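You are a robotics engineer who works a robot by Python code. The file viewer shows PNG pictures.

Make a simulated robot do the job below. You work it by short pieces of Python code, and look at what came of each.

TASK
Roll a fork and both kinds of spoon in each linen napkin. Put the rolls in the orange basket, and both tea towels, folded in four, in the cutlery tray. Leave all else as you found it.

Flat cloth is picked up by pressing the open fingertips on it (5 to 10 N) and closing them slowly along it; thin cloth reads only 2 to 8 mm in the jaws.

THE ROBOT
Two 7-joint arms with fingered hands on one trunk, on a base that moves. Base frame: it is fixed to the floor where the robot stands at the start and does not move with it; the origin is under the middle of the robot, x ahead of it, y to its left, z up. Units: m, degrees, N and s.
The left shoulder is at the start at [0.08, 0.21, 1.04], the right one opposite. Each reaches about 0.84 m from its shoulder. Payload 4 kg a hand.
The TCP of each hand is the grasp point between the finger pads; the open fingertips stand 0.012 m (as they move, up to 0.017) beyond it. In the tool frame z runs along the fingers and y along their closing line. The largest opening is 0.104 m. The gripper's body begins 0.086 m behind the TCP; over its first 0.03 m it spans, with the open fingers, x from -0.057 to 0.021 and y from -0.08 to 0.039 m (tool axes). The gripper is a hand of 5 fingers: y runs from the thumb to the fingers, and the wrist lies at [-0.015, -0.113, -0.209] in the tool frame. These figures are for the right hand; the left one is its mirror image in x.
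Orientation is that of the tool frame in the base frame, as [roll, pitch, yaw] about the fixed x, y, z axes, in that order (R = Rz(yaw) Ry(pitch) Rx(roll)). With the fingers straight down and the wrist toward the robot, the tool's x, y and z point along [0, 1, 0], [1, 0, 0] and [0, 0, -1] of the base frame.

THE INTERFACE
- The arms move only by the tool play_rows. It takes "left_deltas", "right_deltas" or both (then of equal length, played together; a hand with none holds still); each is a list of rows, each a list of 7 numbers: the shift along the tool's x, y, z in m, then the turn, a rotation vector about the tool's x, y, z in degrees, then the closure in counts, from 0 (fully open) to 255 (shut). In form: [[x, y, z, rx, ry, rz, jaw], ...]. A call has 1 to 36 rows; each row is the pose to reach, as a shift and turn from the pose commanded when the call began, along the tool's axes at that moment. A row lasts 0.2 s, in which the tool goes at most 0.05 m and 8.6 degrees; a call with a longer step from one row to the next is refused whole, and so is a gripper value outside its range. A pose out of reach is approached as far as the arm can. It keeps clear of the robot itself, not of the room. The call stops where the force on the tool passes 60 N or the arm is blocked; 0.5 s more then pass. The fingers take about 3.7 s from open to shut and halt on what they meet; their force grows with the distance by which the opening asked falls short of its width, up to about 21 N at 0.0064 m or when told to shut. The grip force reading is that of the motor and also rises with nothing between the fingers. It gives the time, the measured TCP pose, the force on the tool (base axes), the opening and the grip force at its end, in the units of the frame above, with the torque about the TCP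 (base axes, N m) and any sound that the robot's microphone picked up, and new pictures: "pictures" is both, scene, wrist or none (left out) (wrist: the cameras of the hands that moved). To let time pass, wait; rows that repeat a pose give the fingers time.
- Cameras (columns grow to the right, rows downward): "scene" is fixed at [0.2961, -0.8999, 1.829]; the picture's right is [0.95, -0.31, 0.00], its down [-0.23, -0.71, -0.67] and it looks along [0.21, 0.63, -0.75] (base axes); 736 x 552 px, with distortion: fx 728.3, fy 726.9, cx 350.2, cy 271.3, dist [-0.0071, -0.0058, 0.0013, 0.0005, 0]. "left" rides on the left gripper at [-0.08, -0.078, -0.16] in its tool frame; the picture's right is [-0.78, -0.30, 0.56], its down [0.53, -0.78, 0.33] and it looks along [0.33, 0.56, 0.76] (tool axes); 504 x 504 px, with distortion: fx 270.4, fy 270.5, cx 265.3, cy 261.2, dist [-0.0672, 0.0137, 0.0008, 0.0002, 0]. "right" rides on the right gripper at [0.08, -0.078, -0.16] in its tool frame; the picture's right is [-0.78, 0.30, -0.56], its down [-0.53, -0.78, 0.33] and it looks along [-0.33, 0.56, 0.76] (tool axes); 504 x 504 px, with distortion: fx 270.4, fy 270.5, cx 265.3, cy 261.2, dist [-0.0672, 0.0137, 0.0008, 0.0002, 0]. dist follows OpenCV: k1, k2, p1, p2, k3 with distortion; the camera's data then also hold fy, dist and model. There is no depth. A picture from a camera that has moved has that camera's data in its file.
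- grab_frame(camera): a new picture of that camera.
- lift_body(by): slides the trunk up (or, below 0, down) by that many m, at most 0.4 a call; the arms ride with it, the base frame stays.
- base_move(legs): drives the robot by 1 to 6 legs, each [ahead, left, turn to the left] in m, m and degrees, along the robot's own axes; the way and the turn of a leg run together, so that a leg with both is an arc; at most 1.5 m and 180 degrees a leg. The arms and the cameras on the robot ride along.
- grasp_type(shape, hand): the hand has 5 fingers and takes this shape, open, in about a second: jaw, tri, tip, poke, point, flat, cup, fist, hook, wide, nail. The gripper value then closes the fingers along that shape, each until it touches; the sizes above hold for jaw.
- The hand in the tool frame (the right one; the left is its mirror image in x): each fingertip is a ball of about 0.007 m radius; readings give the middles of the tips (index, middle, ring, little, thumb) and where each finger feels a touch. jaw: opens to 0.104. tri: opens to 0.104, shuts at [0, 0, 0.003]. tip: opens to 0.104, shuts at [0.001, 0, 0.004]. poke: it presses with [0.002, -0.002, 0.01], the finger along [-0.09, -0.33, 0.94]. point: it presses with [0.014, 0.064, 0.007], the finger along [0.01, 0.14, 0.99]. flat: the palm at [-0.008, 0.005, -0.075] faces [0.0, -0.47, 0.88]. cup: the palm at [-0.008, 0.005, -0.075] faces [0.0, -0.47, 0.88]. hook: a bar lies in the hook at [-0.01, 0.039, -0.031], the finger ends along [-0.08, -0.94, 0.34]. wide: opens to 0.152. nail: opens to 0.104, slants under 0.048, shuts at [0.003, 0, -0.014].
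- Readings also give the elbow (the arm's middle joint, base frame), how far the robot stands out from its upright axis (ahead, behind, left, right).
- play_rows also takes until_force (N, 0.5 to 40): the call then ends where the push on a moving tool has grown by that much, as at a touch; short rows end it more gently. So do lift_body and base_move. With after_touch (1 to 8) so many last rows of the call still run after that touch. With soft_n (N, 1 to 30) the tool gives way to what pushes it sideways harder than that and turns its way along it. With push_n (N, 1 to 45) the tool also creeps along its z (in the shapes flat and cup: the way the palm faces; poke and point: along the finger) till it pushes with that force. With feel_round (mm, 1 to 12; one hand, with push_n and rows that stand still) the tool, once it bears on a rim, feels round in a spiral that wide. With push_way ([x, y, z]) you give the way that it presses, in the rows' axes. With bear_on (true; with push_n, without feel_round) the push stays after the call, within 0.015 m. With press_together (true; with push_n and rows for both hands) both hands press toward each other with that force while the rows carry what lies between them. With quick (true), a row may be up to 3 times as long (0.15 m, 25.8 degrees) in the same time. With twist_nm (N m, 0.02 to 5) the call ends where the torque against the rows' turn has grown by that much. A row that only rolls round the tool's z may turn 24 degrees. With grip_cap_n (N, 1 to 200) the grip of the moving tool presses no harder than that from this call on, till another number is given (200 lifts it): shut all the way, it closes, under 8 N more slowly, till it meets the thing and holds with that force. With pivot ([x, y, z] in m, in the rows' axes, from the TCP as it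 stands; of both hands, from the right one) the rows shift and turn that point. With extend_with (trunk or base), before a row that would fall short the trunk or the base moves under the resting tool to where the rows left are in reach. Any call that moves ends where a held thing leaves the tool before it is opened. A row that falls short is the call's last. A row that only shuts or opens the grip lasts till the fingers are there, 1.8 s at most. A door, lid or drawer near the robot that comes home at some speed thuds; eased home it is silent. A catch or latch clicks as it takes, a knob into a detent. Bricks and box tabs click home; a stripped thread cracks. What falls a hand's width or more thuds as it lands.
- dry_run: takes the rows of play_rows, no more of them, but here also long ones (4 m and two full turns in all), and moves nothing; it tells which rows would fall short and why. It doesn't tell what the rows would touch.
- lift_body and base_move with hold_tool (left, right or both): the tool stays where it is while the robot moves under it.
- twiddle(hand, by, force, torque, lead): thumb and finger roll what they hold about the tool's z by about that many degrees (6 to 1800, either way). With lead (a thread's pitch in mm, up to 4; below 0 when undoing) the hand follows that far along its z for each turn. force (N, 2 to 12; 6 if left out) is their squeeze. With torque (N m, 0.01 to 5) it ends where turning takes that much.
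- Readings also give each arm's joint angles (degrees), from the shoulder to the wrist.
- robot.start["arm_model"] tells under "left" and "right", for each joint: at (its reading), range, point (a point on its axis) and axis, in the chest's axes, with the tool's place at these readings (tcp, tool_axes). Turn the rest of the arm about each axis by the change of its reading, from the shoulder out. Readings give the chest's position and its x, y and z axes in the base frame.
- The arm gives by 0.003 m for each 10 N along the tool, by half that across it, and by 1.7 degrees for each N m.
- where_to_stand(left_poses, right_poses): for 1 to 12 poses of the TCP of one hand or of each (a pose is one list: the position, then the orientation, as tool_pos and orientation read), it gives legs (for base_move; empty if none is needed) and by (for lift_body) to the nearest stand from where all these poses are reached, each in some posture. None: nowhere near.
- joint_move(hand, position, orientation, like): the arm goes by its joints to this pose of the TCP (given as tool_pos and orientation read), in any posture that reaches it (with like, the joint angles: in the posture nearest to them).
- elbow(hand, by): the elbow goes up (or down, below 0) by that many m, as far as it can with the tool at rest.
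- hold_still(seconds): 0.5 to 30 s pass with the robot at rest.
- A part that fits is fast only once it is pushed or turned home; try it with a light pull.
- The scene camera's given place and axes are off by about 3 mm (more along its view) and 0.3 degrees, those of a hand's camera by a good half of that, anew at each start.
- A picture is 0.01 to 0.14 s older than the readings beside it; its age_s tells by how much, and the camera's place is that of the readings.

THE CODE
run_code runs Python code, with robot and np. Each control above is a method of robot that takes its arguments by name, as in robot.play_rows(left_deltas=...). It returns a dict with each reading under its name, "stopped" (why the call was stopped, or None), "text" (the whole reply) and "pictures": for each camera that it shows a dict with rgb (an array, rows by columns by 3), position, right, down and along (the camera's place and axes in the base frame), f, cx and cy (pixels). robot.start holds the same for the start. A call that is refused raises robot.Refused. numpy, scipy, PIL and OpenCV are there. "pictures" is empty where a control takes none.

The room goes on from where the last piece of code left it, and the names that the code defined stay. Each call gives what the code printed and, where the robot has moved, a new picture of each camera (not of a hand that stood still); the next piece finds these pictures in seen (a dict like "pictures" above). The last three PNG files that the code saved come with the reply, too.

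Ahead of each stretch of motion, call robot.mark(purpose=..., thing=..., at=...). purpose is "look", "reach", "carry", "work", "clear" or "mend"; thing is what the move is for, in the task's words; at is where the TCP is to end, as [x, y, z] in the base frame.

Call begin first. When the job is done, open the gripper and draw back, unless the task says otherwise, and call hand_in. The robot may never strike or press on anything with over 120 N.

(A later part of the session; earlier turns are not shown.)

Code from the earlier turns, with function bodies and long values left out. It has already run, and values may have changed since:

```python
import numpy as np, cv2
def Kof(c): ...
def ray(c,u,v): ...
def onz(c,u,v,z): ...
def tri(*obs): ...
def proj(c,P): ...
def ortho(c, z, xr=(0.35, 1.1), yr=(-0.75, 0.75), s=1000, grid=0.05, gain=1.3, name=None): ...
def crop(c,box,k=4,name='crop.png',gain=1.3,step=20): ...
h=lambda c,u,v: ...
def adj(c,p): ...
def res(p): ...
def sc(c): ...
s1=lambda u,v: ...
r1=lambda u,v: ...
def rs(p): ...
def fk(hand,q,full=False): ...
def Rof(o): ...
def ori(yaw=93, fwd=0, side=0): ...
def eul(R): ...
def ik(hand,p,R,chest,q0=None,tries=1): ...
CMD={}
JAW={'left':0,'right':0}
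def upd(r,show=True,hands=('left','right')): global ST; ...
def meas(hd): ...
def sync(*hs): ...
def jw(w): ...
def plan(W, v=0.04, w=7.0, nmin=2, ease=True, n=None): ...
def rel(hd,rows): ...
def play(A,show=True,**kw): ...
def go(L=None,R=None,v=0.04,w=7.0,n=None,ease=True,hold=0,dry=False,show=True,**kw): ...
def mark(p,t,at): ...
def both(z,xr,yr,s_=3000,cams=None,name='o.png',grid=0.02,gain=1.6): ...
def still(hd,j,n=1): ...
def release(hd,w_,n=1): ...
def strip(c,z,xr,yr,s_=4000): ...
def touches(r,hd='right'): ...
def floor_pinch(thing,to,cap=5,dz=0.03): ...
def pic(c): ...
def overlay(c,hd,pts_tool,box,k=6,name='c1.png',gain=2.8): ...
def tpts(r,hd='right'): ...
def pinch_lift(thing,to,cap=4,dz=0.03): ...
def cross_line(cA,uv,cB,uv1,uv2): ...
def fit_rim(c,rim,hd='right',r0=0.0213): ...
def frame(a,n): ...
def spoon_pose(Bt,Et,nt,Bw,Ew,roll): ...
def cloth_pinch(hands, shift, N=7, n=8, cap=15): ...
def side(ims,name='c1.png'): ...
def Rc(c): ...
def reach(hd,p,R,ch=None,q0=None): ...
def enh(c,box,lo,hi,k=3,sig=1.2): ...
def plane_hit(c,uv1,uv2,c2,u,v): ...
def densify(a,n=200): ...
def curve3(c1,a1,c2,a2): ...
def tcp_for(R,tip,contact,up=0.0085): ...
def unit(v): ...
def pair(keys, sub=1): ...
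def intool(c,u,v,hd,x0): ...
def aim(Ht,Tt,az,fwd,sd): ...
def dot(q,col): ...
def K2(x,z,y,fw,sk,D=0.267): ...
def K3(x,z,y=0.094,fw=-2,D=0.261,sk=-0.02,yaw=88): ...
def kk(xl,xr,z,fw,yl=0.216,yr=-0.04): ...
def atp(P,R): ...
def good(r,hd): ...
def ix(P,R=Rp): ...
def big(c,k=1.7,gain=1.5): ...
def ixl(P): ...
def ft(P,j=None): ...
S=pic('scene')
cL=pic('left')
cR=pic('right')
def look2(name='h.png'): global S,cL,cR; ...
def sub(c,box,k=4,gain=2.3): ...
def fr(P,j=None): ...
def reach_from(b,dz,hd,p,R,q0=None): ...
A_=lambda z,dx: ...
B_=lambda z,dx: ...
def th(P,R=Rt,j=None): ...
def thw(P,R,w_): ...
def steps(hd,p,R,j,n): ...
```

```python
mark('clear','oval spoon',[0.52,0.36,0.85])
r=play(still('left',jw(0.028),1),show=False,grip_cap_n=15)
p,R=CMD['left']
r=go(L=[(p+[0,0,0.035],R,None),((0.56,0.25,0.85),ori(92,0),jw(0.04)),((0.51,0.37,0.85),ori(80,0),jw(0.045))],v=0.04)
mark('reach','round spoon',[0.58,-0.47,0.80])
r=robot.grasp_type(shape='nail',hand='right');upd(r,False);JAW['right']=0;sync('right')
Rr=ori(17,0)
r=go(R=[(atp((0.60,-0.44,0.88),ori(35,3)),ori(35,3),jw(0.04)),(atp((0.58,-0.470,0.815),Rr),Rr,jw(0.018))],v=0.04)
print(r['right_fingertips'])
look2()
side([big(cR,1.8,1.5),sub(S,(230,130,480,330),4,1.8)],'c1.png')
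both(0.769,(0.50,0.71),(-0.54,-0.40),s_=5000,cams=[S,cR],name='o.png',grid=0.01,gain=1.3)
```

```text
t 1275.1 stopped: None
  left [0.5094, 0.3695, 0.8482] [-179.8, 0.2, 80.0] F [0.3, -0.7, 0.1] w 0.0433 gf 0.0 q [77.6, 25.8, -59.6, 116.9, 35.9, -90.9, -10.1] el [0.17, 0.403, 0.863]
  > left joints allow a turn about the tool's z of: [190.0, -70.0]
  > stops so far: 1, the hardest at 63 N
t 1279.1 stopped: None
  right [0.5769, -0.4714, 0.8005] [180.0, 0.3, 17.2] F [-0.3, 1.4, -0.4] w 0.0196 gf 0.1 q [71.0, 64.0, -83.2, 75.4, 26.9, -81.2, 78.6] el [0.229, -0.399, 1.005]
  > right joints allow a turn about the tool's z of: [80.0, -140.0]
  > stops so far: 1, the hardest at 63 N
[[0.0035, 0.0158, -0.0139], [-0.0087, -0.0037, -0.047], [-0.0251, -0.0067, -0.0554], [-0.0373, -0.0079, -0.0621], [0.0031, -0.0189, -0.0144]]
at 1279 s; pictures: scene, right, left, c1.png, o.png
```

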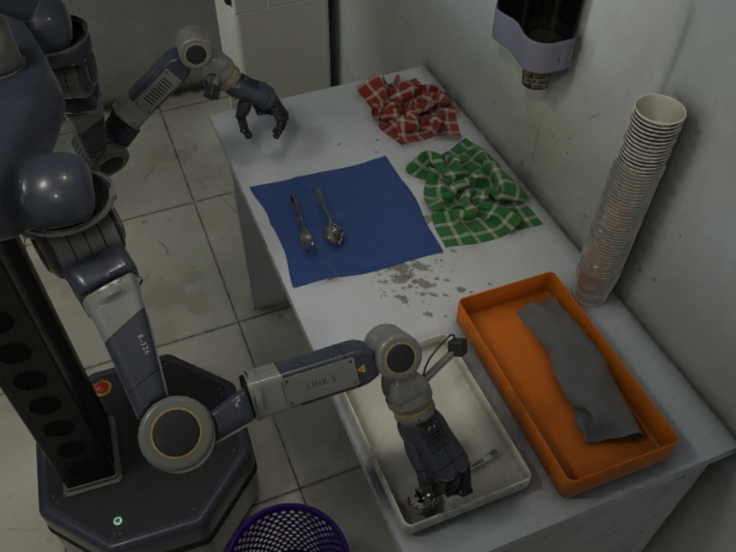

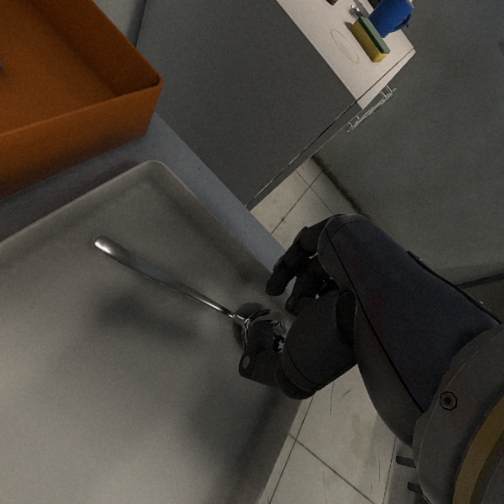

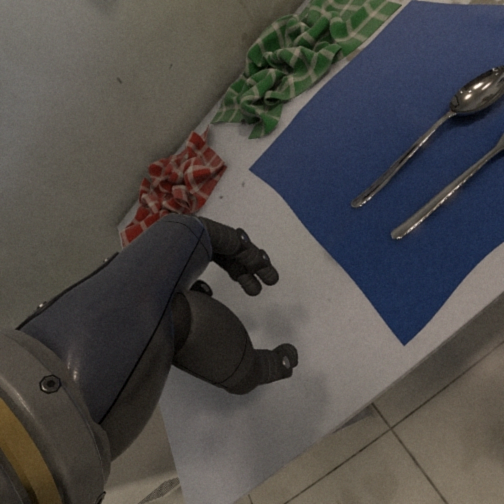

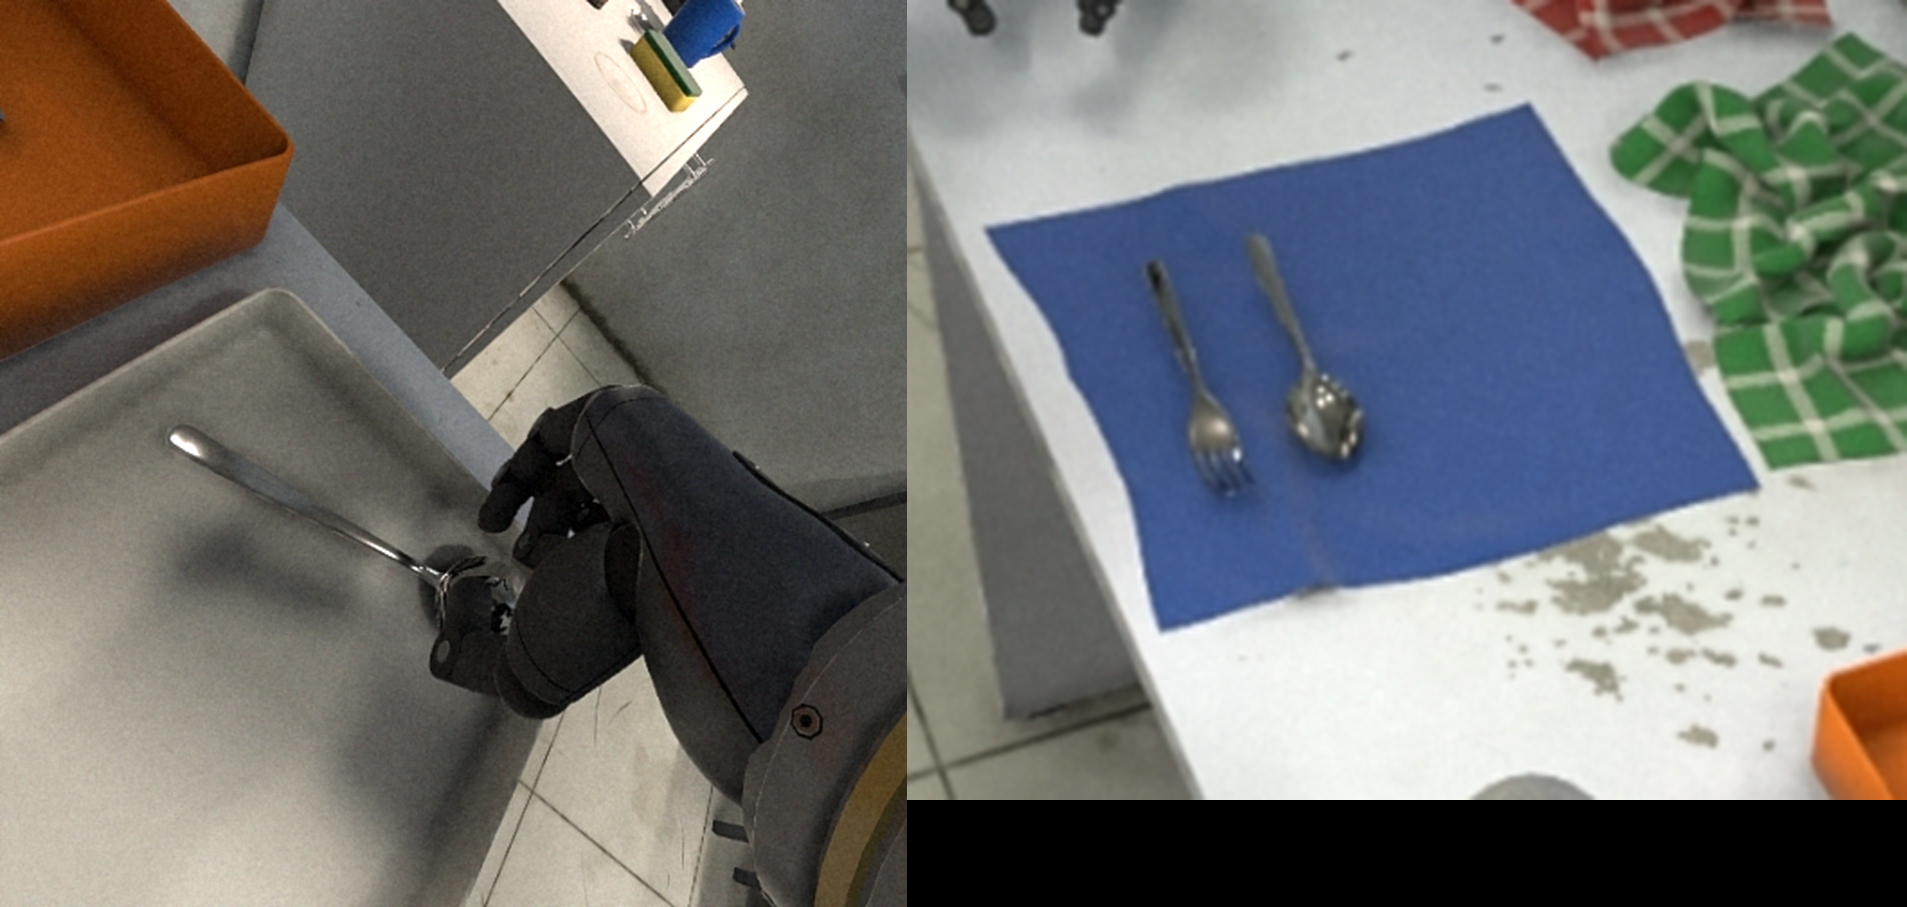

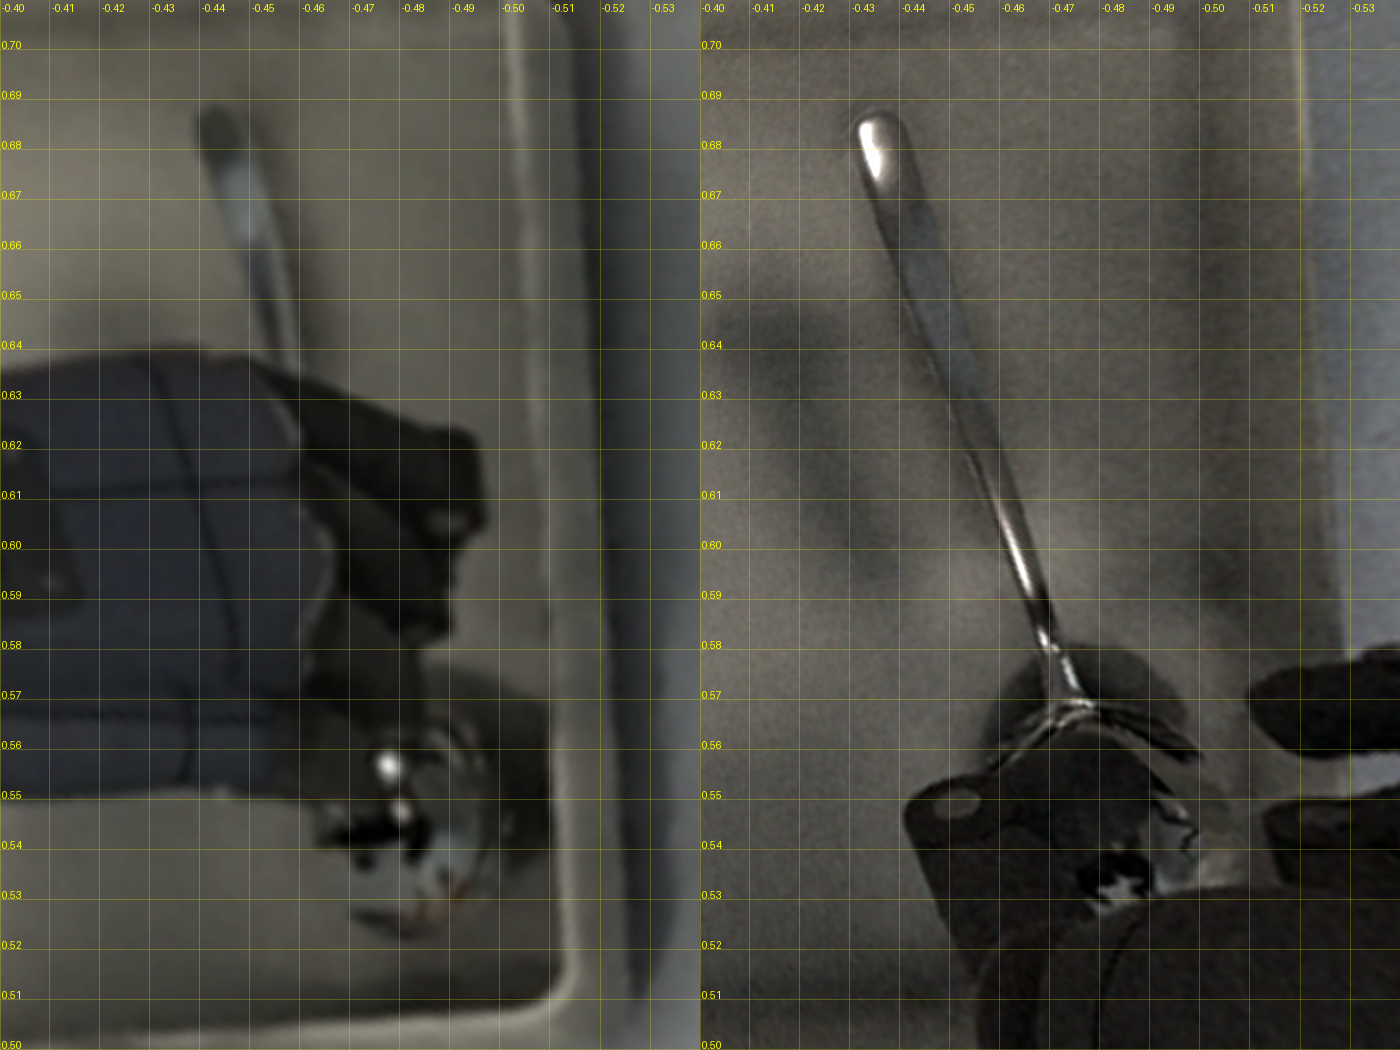

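```python
Rr=ori(17,5)
mark('reach','round spoon',atp((0.5805,-0.470,0.763),Rr))
r=go(R=[(atp((0.5805,-0.4695,0.785),Rr),Rr,jw(0.014)),(atp((0.5805,-0.4695,0.7635),Rr),Rr,jw(0.014))],v=0.015)
p,R=CMD['right']
r=play({'right':[(p,R,j) for j in (240,255,255,255)]},grip_cap_n=5)
print(r['right_fingertips'])
mark('carry','round spoon',[0.59,0.15,0.78])
r=play({'right':[(p+[0,0,0.006*i],R,255) for i in range(1,8)]})
look2()
side([crop(cR,(60,160,360,420),3,None,2.2,10),crop(S,(390,410,520,530),7,None,2.0,10)],'c1.png')
```

```text
t 1280.7 stopped: None
  right [0.578, -0.4711, 0.7502] [174.9, 0.1, 17.3] F [-1.1, 1.7, 1.9] w 0.015 gf 0.0 q [70.7, 59.0, -89.3, 72.8, 17.5, -75.1, 85.6] el [0.227, -0.388, 0.982]
  > right_touch: [[0.0001, 0.0457, -0.0297], -, -, -, -]
  > right joints allow a turn about the tool's z of: [80.0, -60.0]
  > stops so far: 1, the hardest at 63 N
t 1282.8 stopped: None
  right [0.5774, -0.4722, 0.7492] [175.2, 0.1, 17.3] F [-0.8, 0.4, 0.4] w 0.0013 gf 3.8 q [70.8, 59.0, -89.2, 72.6, 17.7, -75.0, 85.5] el [0.226, -0.388, 0.982]
  > left_mean force: [-0.01, -1.08, -0.17]
  > right_mean force: [-0.83, 0.84, 0.84]
  > right_touch: [[0.0025, 0.0033, -0.018], -, -, -, [0.0019, -0.0001, -0.0182]]
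  > right joints allow a turn about the tool's z of: [80.0, -60.0]
  > stops so far: 1, the hardest at 63 N
[[0.0038, 0.0067, -0.0149], [-0.0083, -0.0033, -0.0551], [-0.0251, -0.0051, -0.062], [-0.0377, -0.0067, -0.0669], [0.0032, -0.0068, -0.016]]
t 1284.6 stopped: None
  right [0.5771, -0.4719, 0.7915] [175.2, 0.1, 17.2] F [-0.1, 0.0, -3.0] w 0.0011 gf 3.2 q [71.6, 62.8, -86.9, 77.3, 21.1, -80.0, 83.4] el [0.226, -0.398, 0.999]
  > right joints allow a turn about the tool's z of: [90.0, -150.0]
  > stops so far: 1, the hardest at 63 N
at 1285 s; pictures: scene, right, c1.png
```

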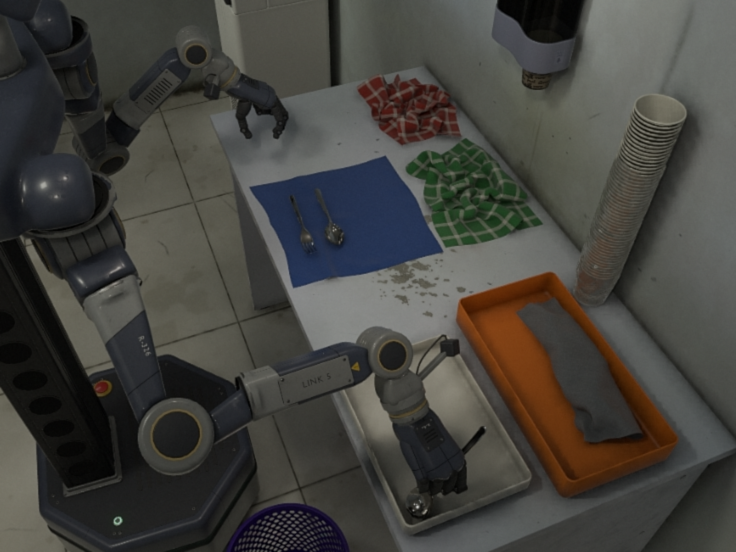

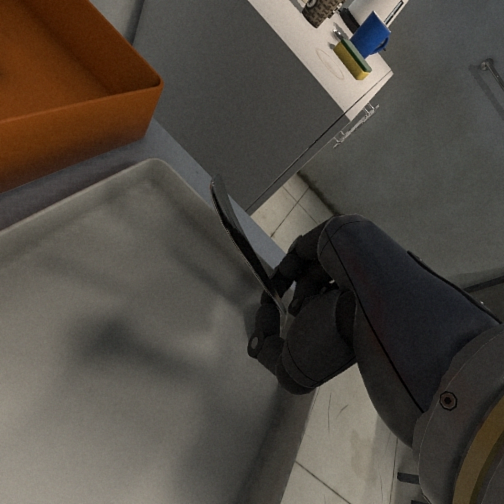

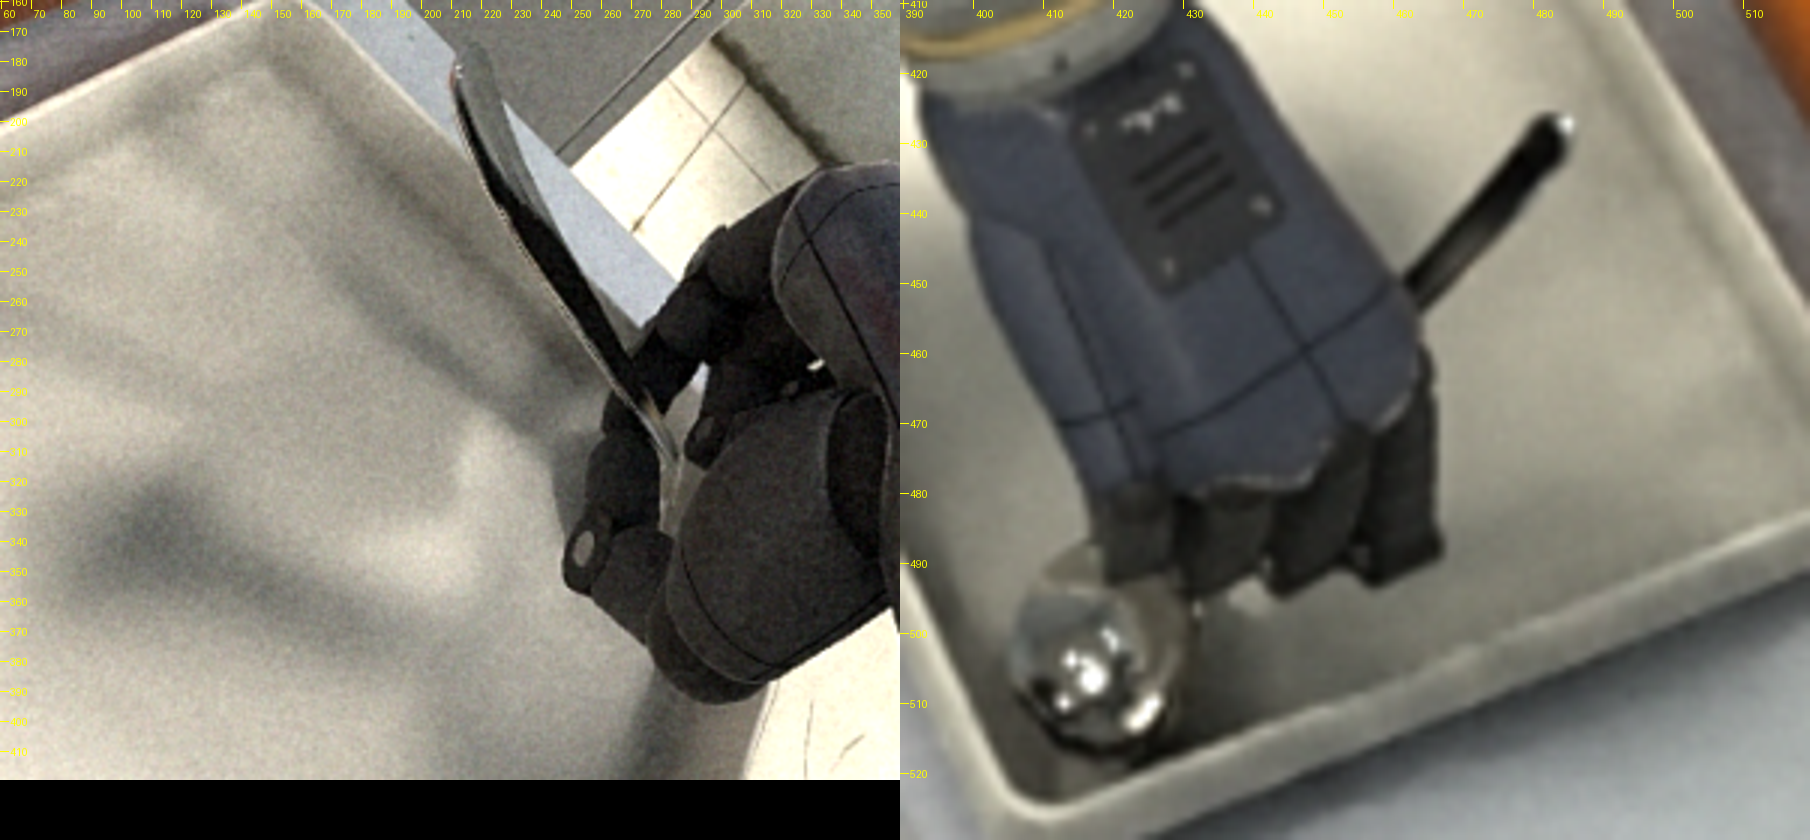

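```python
print(tri((S,482.5,427,),(cR,215,177)))
for z in (0.76,0.77,0.78):print(onz(S,418,503,z).round(4))
print(onz(S,413,517,0.755).round(4))
print(meas('right')[0]+meas('right')[1].apply([0.003,0,-0.0155]))
both(0.784,(0.47,0.74),(-0.56,-0.19),s_=3000,cams=[S,cR],name='o.png',grid=0.02,gain=1.3)
```

```text
(array([ 0.6489, -0.4455,  0.8695]), [0.0005, 0.0005])
[ 0.5393 -0.4822  0.76  ]
[ 0.5371 -0.4861  0.77  ]
[ 0.5348 -0.4901  0.78  ]
[ 0.5251 -0.4985  0.755 ]
[ 0.57960805 -0.4697659   0.80694038]
at 1285 s; pictures: o.png
```

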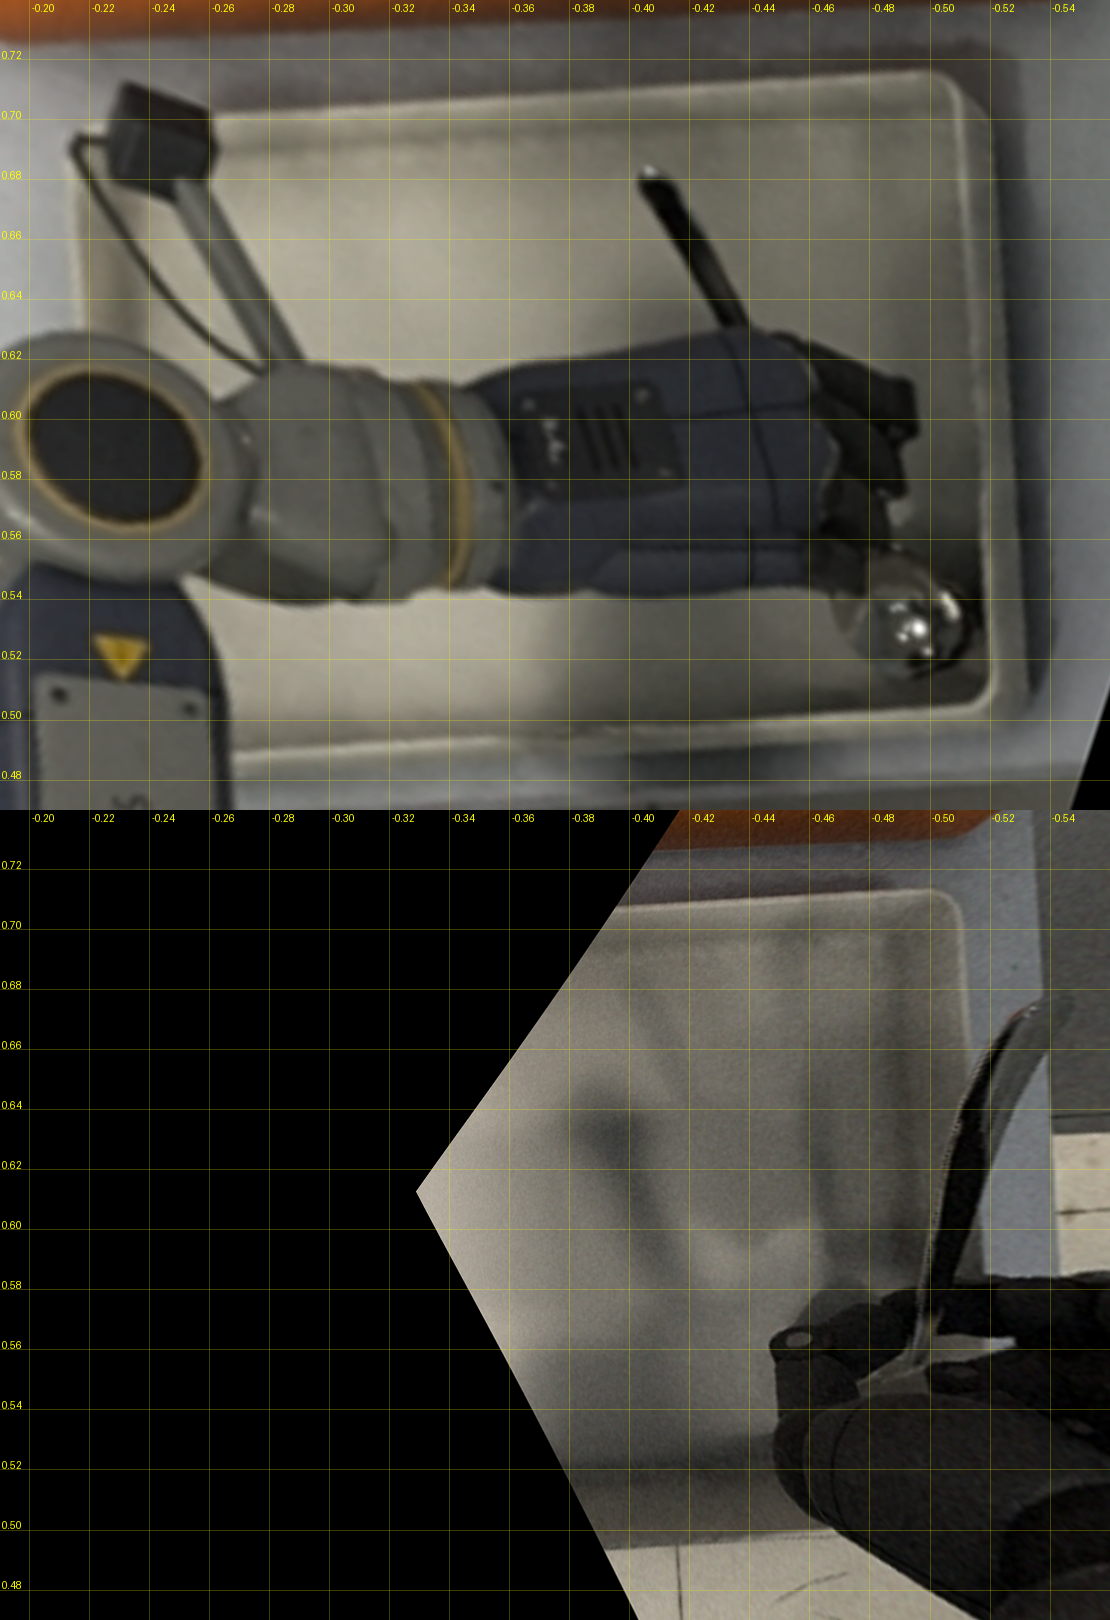

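```python
mark('mend','round spoon',atp((0.578,-0.464,0.7635),ori(24,5)))
r=go(R=[(atp((0.579,-0.467,0.785),ori(20,5)),ori(20,5),255),(atp((0.578,-0.464,0.7635),ori(24,5)),ori(24,5),255)],v=0.009)
look2()
side([crop(cR,(60,160,360,420),3,None,2.6,10),crop(S,(390,410,520,530),7,None,2.0,10)],'c1.png')
both(0.769,(0.50,0.71),(-0.54,-0.39),s_=5000,cams=[S,cR],name='o.png',grid=0.01,gain=2)
```

```text
t 1286.3 stopped: None
  right [0.5754, -0.4673, 0.7496] [175.0, -0.1, 24.0] F [-0.4, 1.9, -0.5] w 0.0011 gf 3.9 q [74.6, 58.4, -90.7, 76.2, 17.5, -70.7, 80.3] el [0.209, -0.391, 0.98]
  > right joints allow a turn about the tool's z of: [90.0, -50.0]
  > stops so far: 1, the hardest at 63 N
at 1286 s; pictures: scene, right, c1.png, o.png
```

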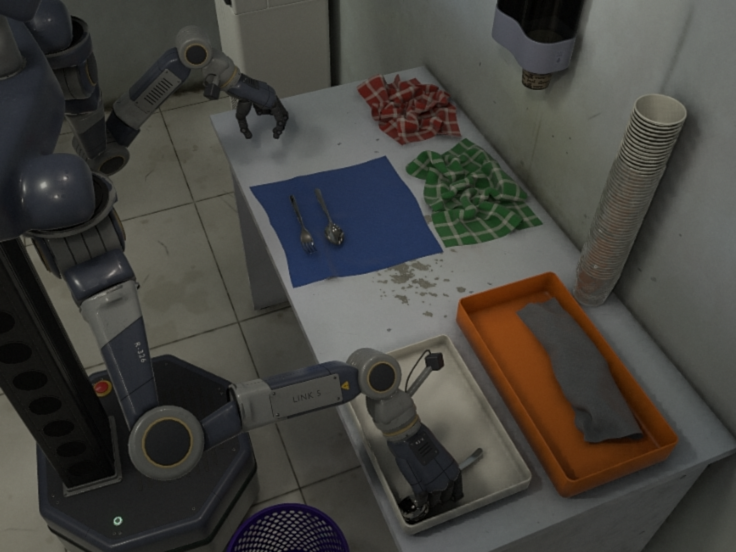

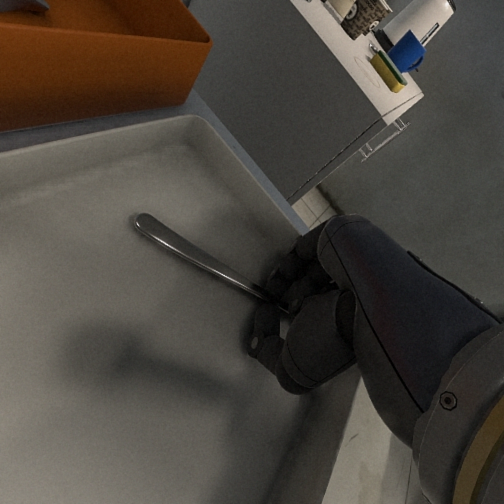

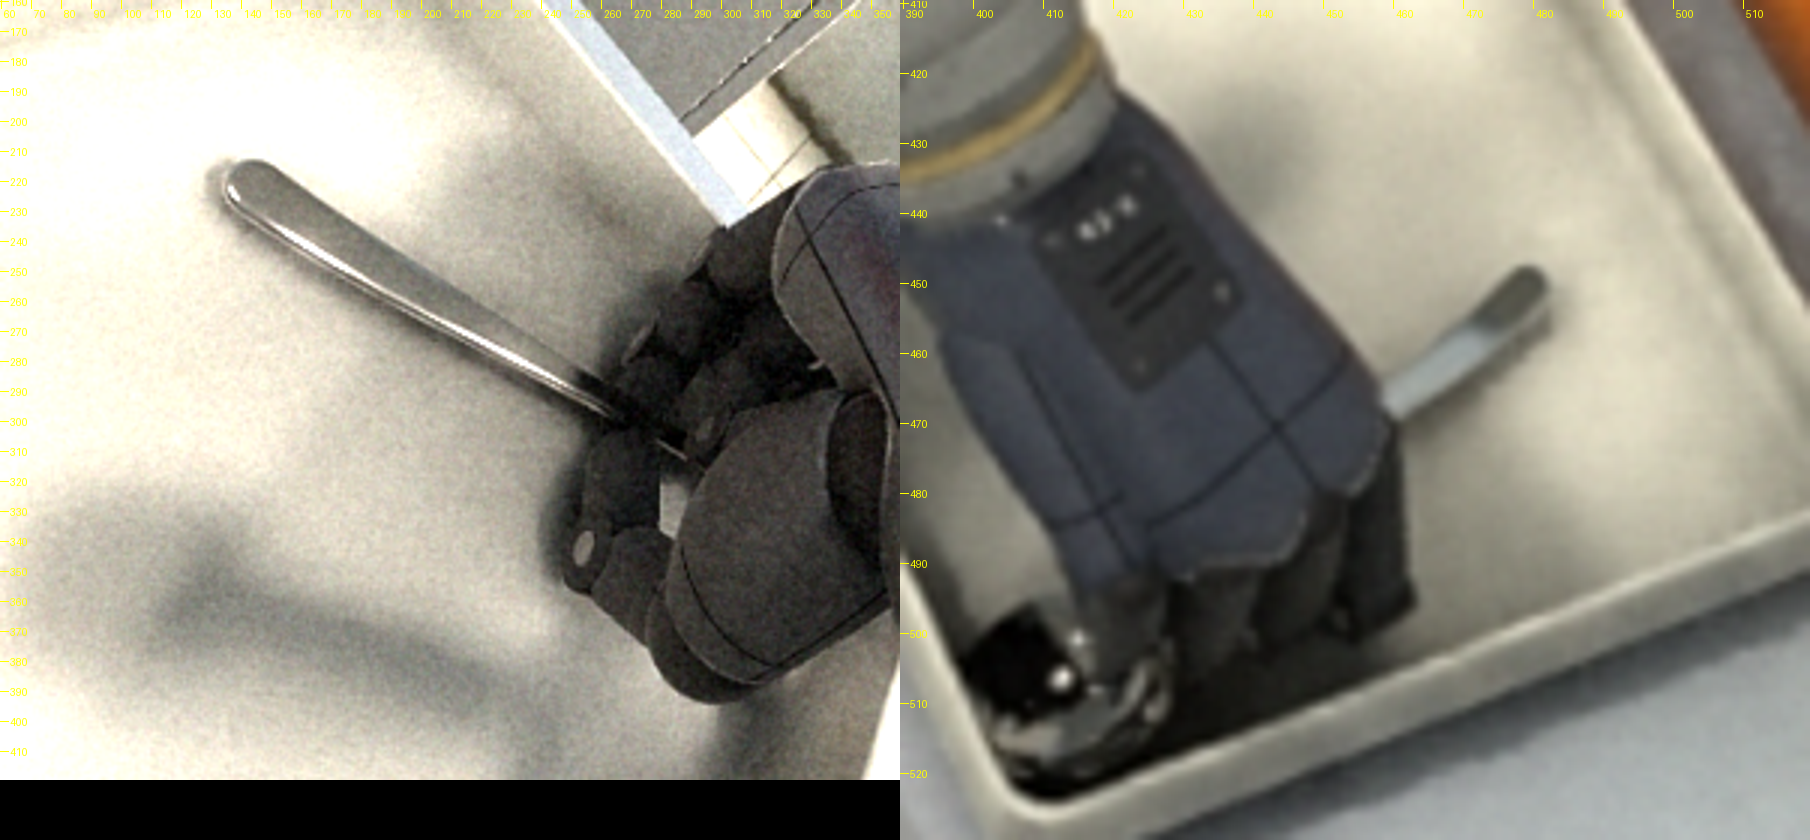

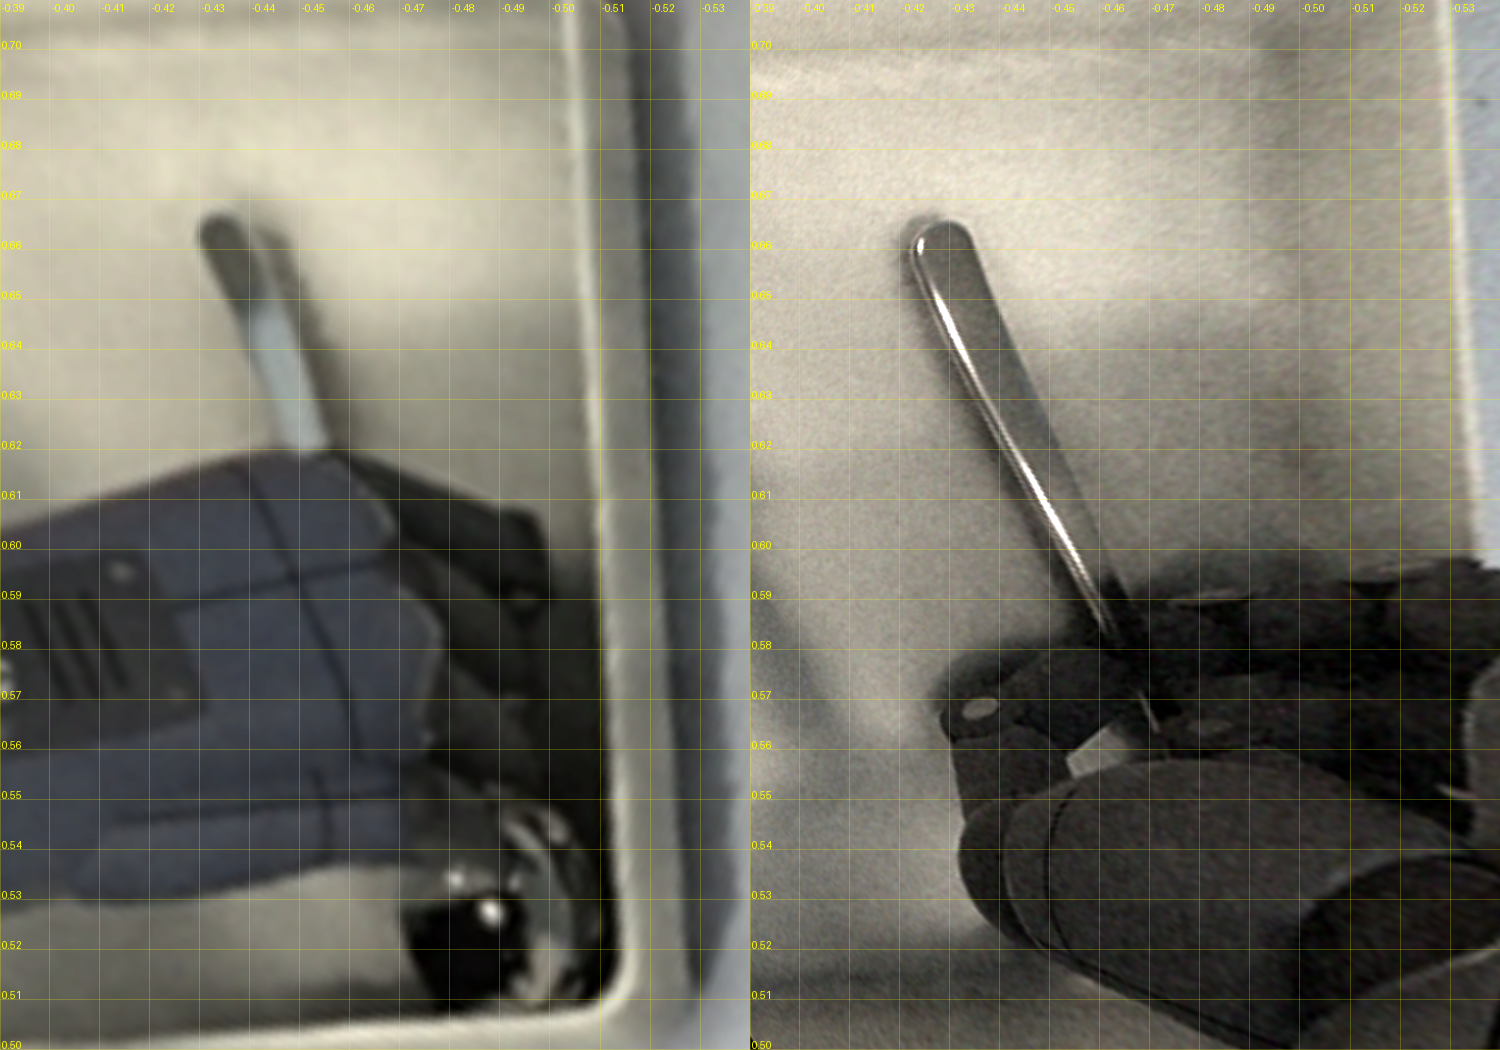

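```python
E,e=tri((S,481.3,448.3),(cR,138,214.5));print(E,e)
p,R=meas('right');T=p+R.apply([0.0035,0,-0.0155]);print(T,np.linalg.norm(E-T),np.degrees(np.arctan2(*(E-T)[[1,0]])))
d=(E-T)*[1,1,0];d/=np.linalg.norm(d)
G=E*[1,1,0]-d*0.1195+[0,0,0.7622];print(G)
Rr=ori(23,7)
off=CMD['right'][0]-p
r=go(R=[(G-Rr.apply([0.0035,0,-0.0155])+off,Rr,255)],v=0.007)
look2()
side([crop(cR,(60,160,360,420),3,None,2.6,10),crop(S,(390,410,520,530),7,None,2.0,10)],'c1.png')
```

```text
[ 0.6679 -0.4305  0.7647] [0.0006, 0.0006]
[ 0.57802332 -0.46465326  0.7650471 ] 0.09614771883956715 20.806860594649446
[ 0.55619341 -0.47294866  0.7622    ]
t 1287.4 stopped: stopped in row 5 (right hand): the held thing left the tool; the commanded pose is now the measured one
  right [0.5566, -0.4748, 0.7474] [173.0, 0.1, 23.1] F [0.4, 1.2, -0.5] w 0.0 gf 5.1 q [78.6, 57.5, -93.6, 79.3, 14.1, -70.6, 82.4] el [0.191, -0.392, 0.978]
  > right joints allow a turn about the tool's z of: [100.0, -50.0]
  > stops so far: 1, the hardest at 63 N
  > stopped in row 5 (right hand): the held thing left the tool; the commanded pose is now the measured one
at 1287 s; pictures: scene, right, c1.png
```

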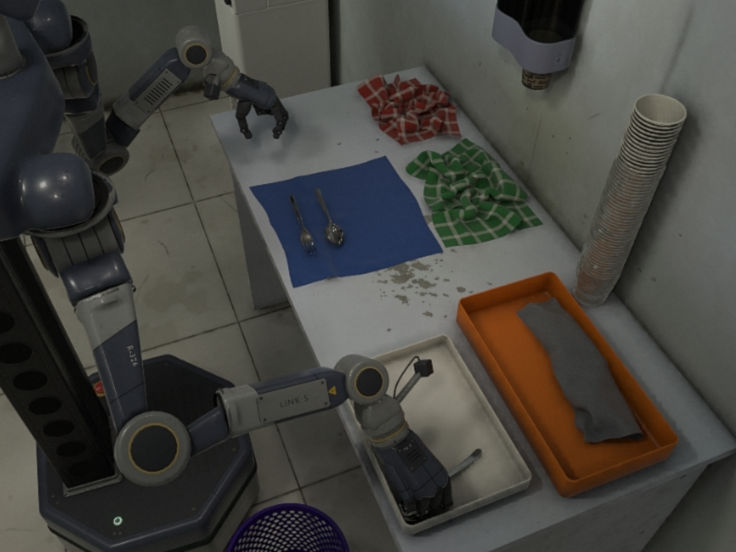

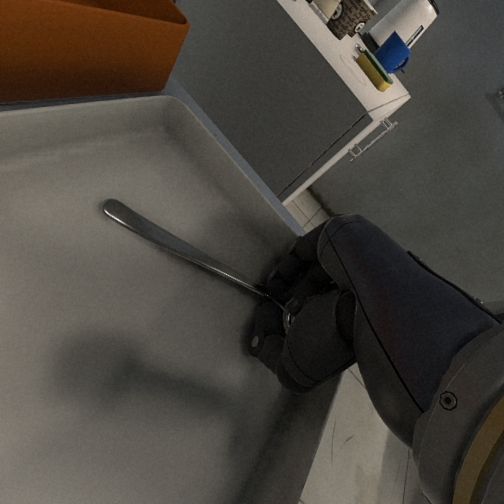

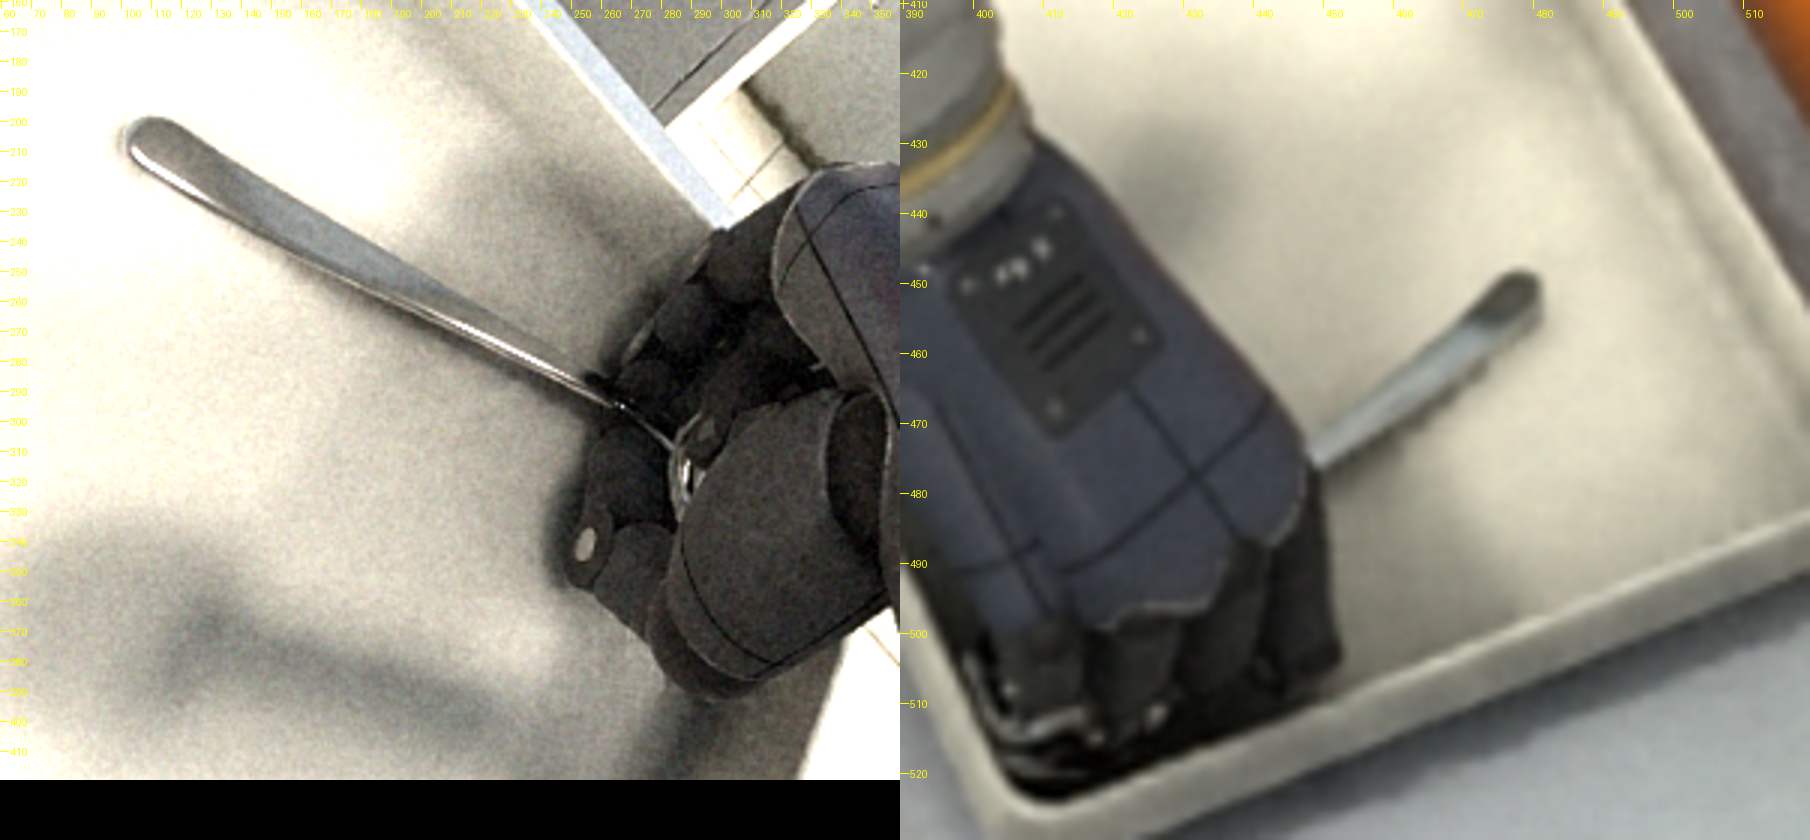

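```python
E,e=tri((S,480.5,449),(cR,106,200.5));print(E,e)
p,R=meas('right');T=p+R.apply([0.0035,0,-0.0155]);print(T,np.linalg.norm(E-T),np.degrees(np.arctan2(*(E-T)[[1,0]])))
d=(E-T)*[1,1,0];d/=np.linalg.norm(d)
sh=-d*(0.1195-np.linalg.norm(E-T));print(sh)
p,R=CMD['right']
mark('carry','round spoon',[0.59,0.15,0.78])
rows=[(p+sh,R,255),(p+sh,R,255)]+[(p+sh+d*0.001*i+[0,0,0.004*i],R,255) for i in range(1,6)]
r=play({'right':rows})
look2()
side([crop(cR,(60,160,360,420),3,None,2.6,10),crop(S,(390,410,520,530),7,None,2.0,10)],'c1.png')
```

```text
[ 0.6663 -0.4298  0.7604] [0.0019, 0.0019]
[ 0.55910295 -0.47167877  0.76277833] 0.11511166080870357 21.33914155917505
[-0.00408749 -0.00159686  0.        ]
t 1289.4 stopped: None
  right [0.5571, -0.4743, 0.7674] [173.0, 0.1, 23.1] F [-1.0, -0.5, -3.0] w 0.0 gf 3.4 q [78.8, 58.8, -91.8, 81.6, 15.7, -73.2, 80.8] el [0.191, -0.395, 0.983]
  > right joints allow a turn about the tool's z of: [110.0, -60.0]
  > stops so far: 1, the hardest at 63 N
at 1290 s; pictures: scene, right, c1.png
```

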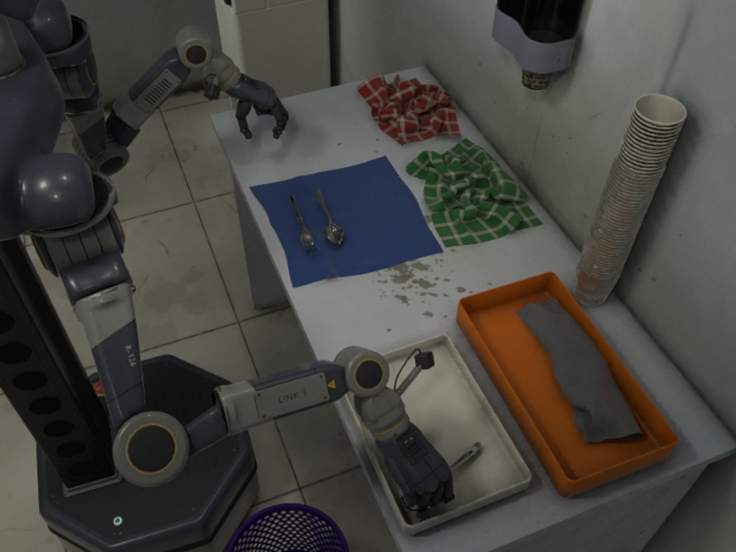

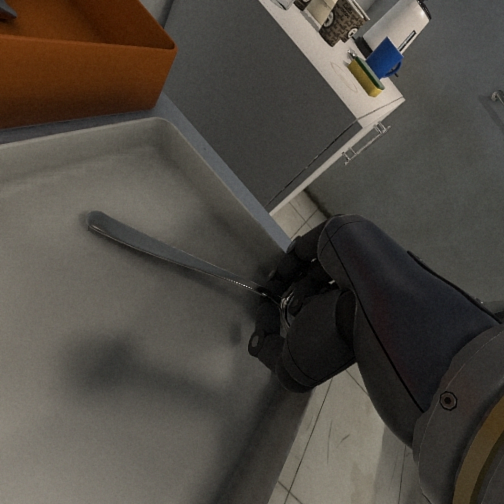

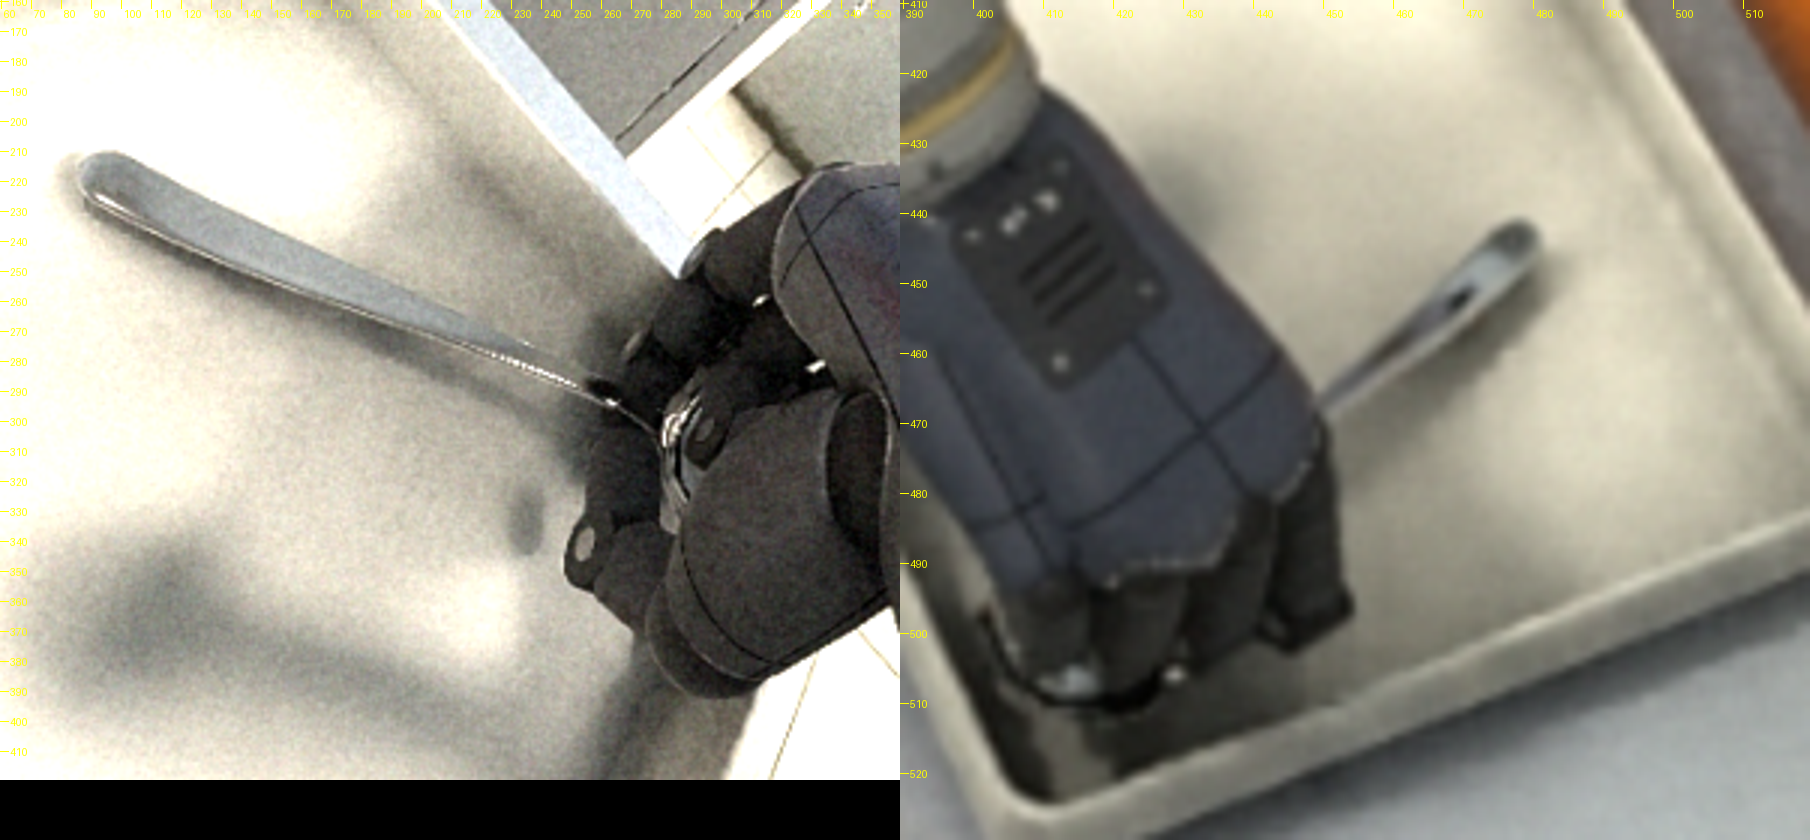

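```python
E,e=tri((S,480,442),(cR,88,213));print(E,e)
p,R=CMD['right']
r=go(R=[(p+[0.008,0.01,0.03],R,255),(p+[0.02,0.06,0.065],ori(30,5),255)],v=0.009,w=3)
look2()
side([big(cR,1.8,2.2),crop(S,(370,370,520,530),6,None,2.0,10)],'c1.png')
```

```text
[ 0.6684 -0.422   0.7693] [0.0012, 0.0012]
t 1293.0 stopped: None
  right [0.5773, -0.4143, 0.832] [174.8, 0.0, 29.8] F [-0.4, 0.2, -0.9] w 0.0 gf 4.6 q [74.5, 64.2, -87.4, 91.4, 23.1, -82.6, 77.5] el [0.213, -0.404, 1.007]
  > right joints allow a turn about the tool's z of: [130.0, -190.0]
  > stops so far: 1, the hardest at 63 N
at 1293 s; pictures: scene, right, c1.png
```

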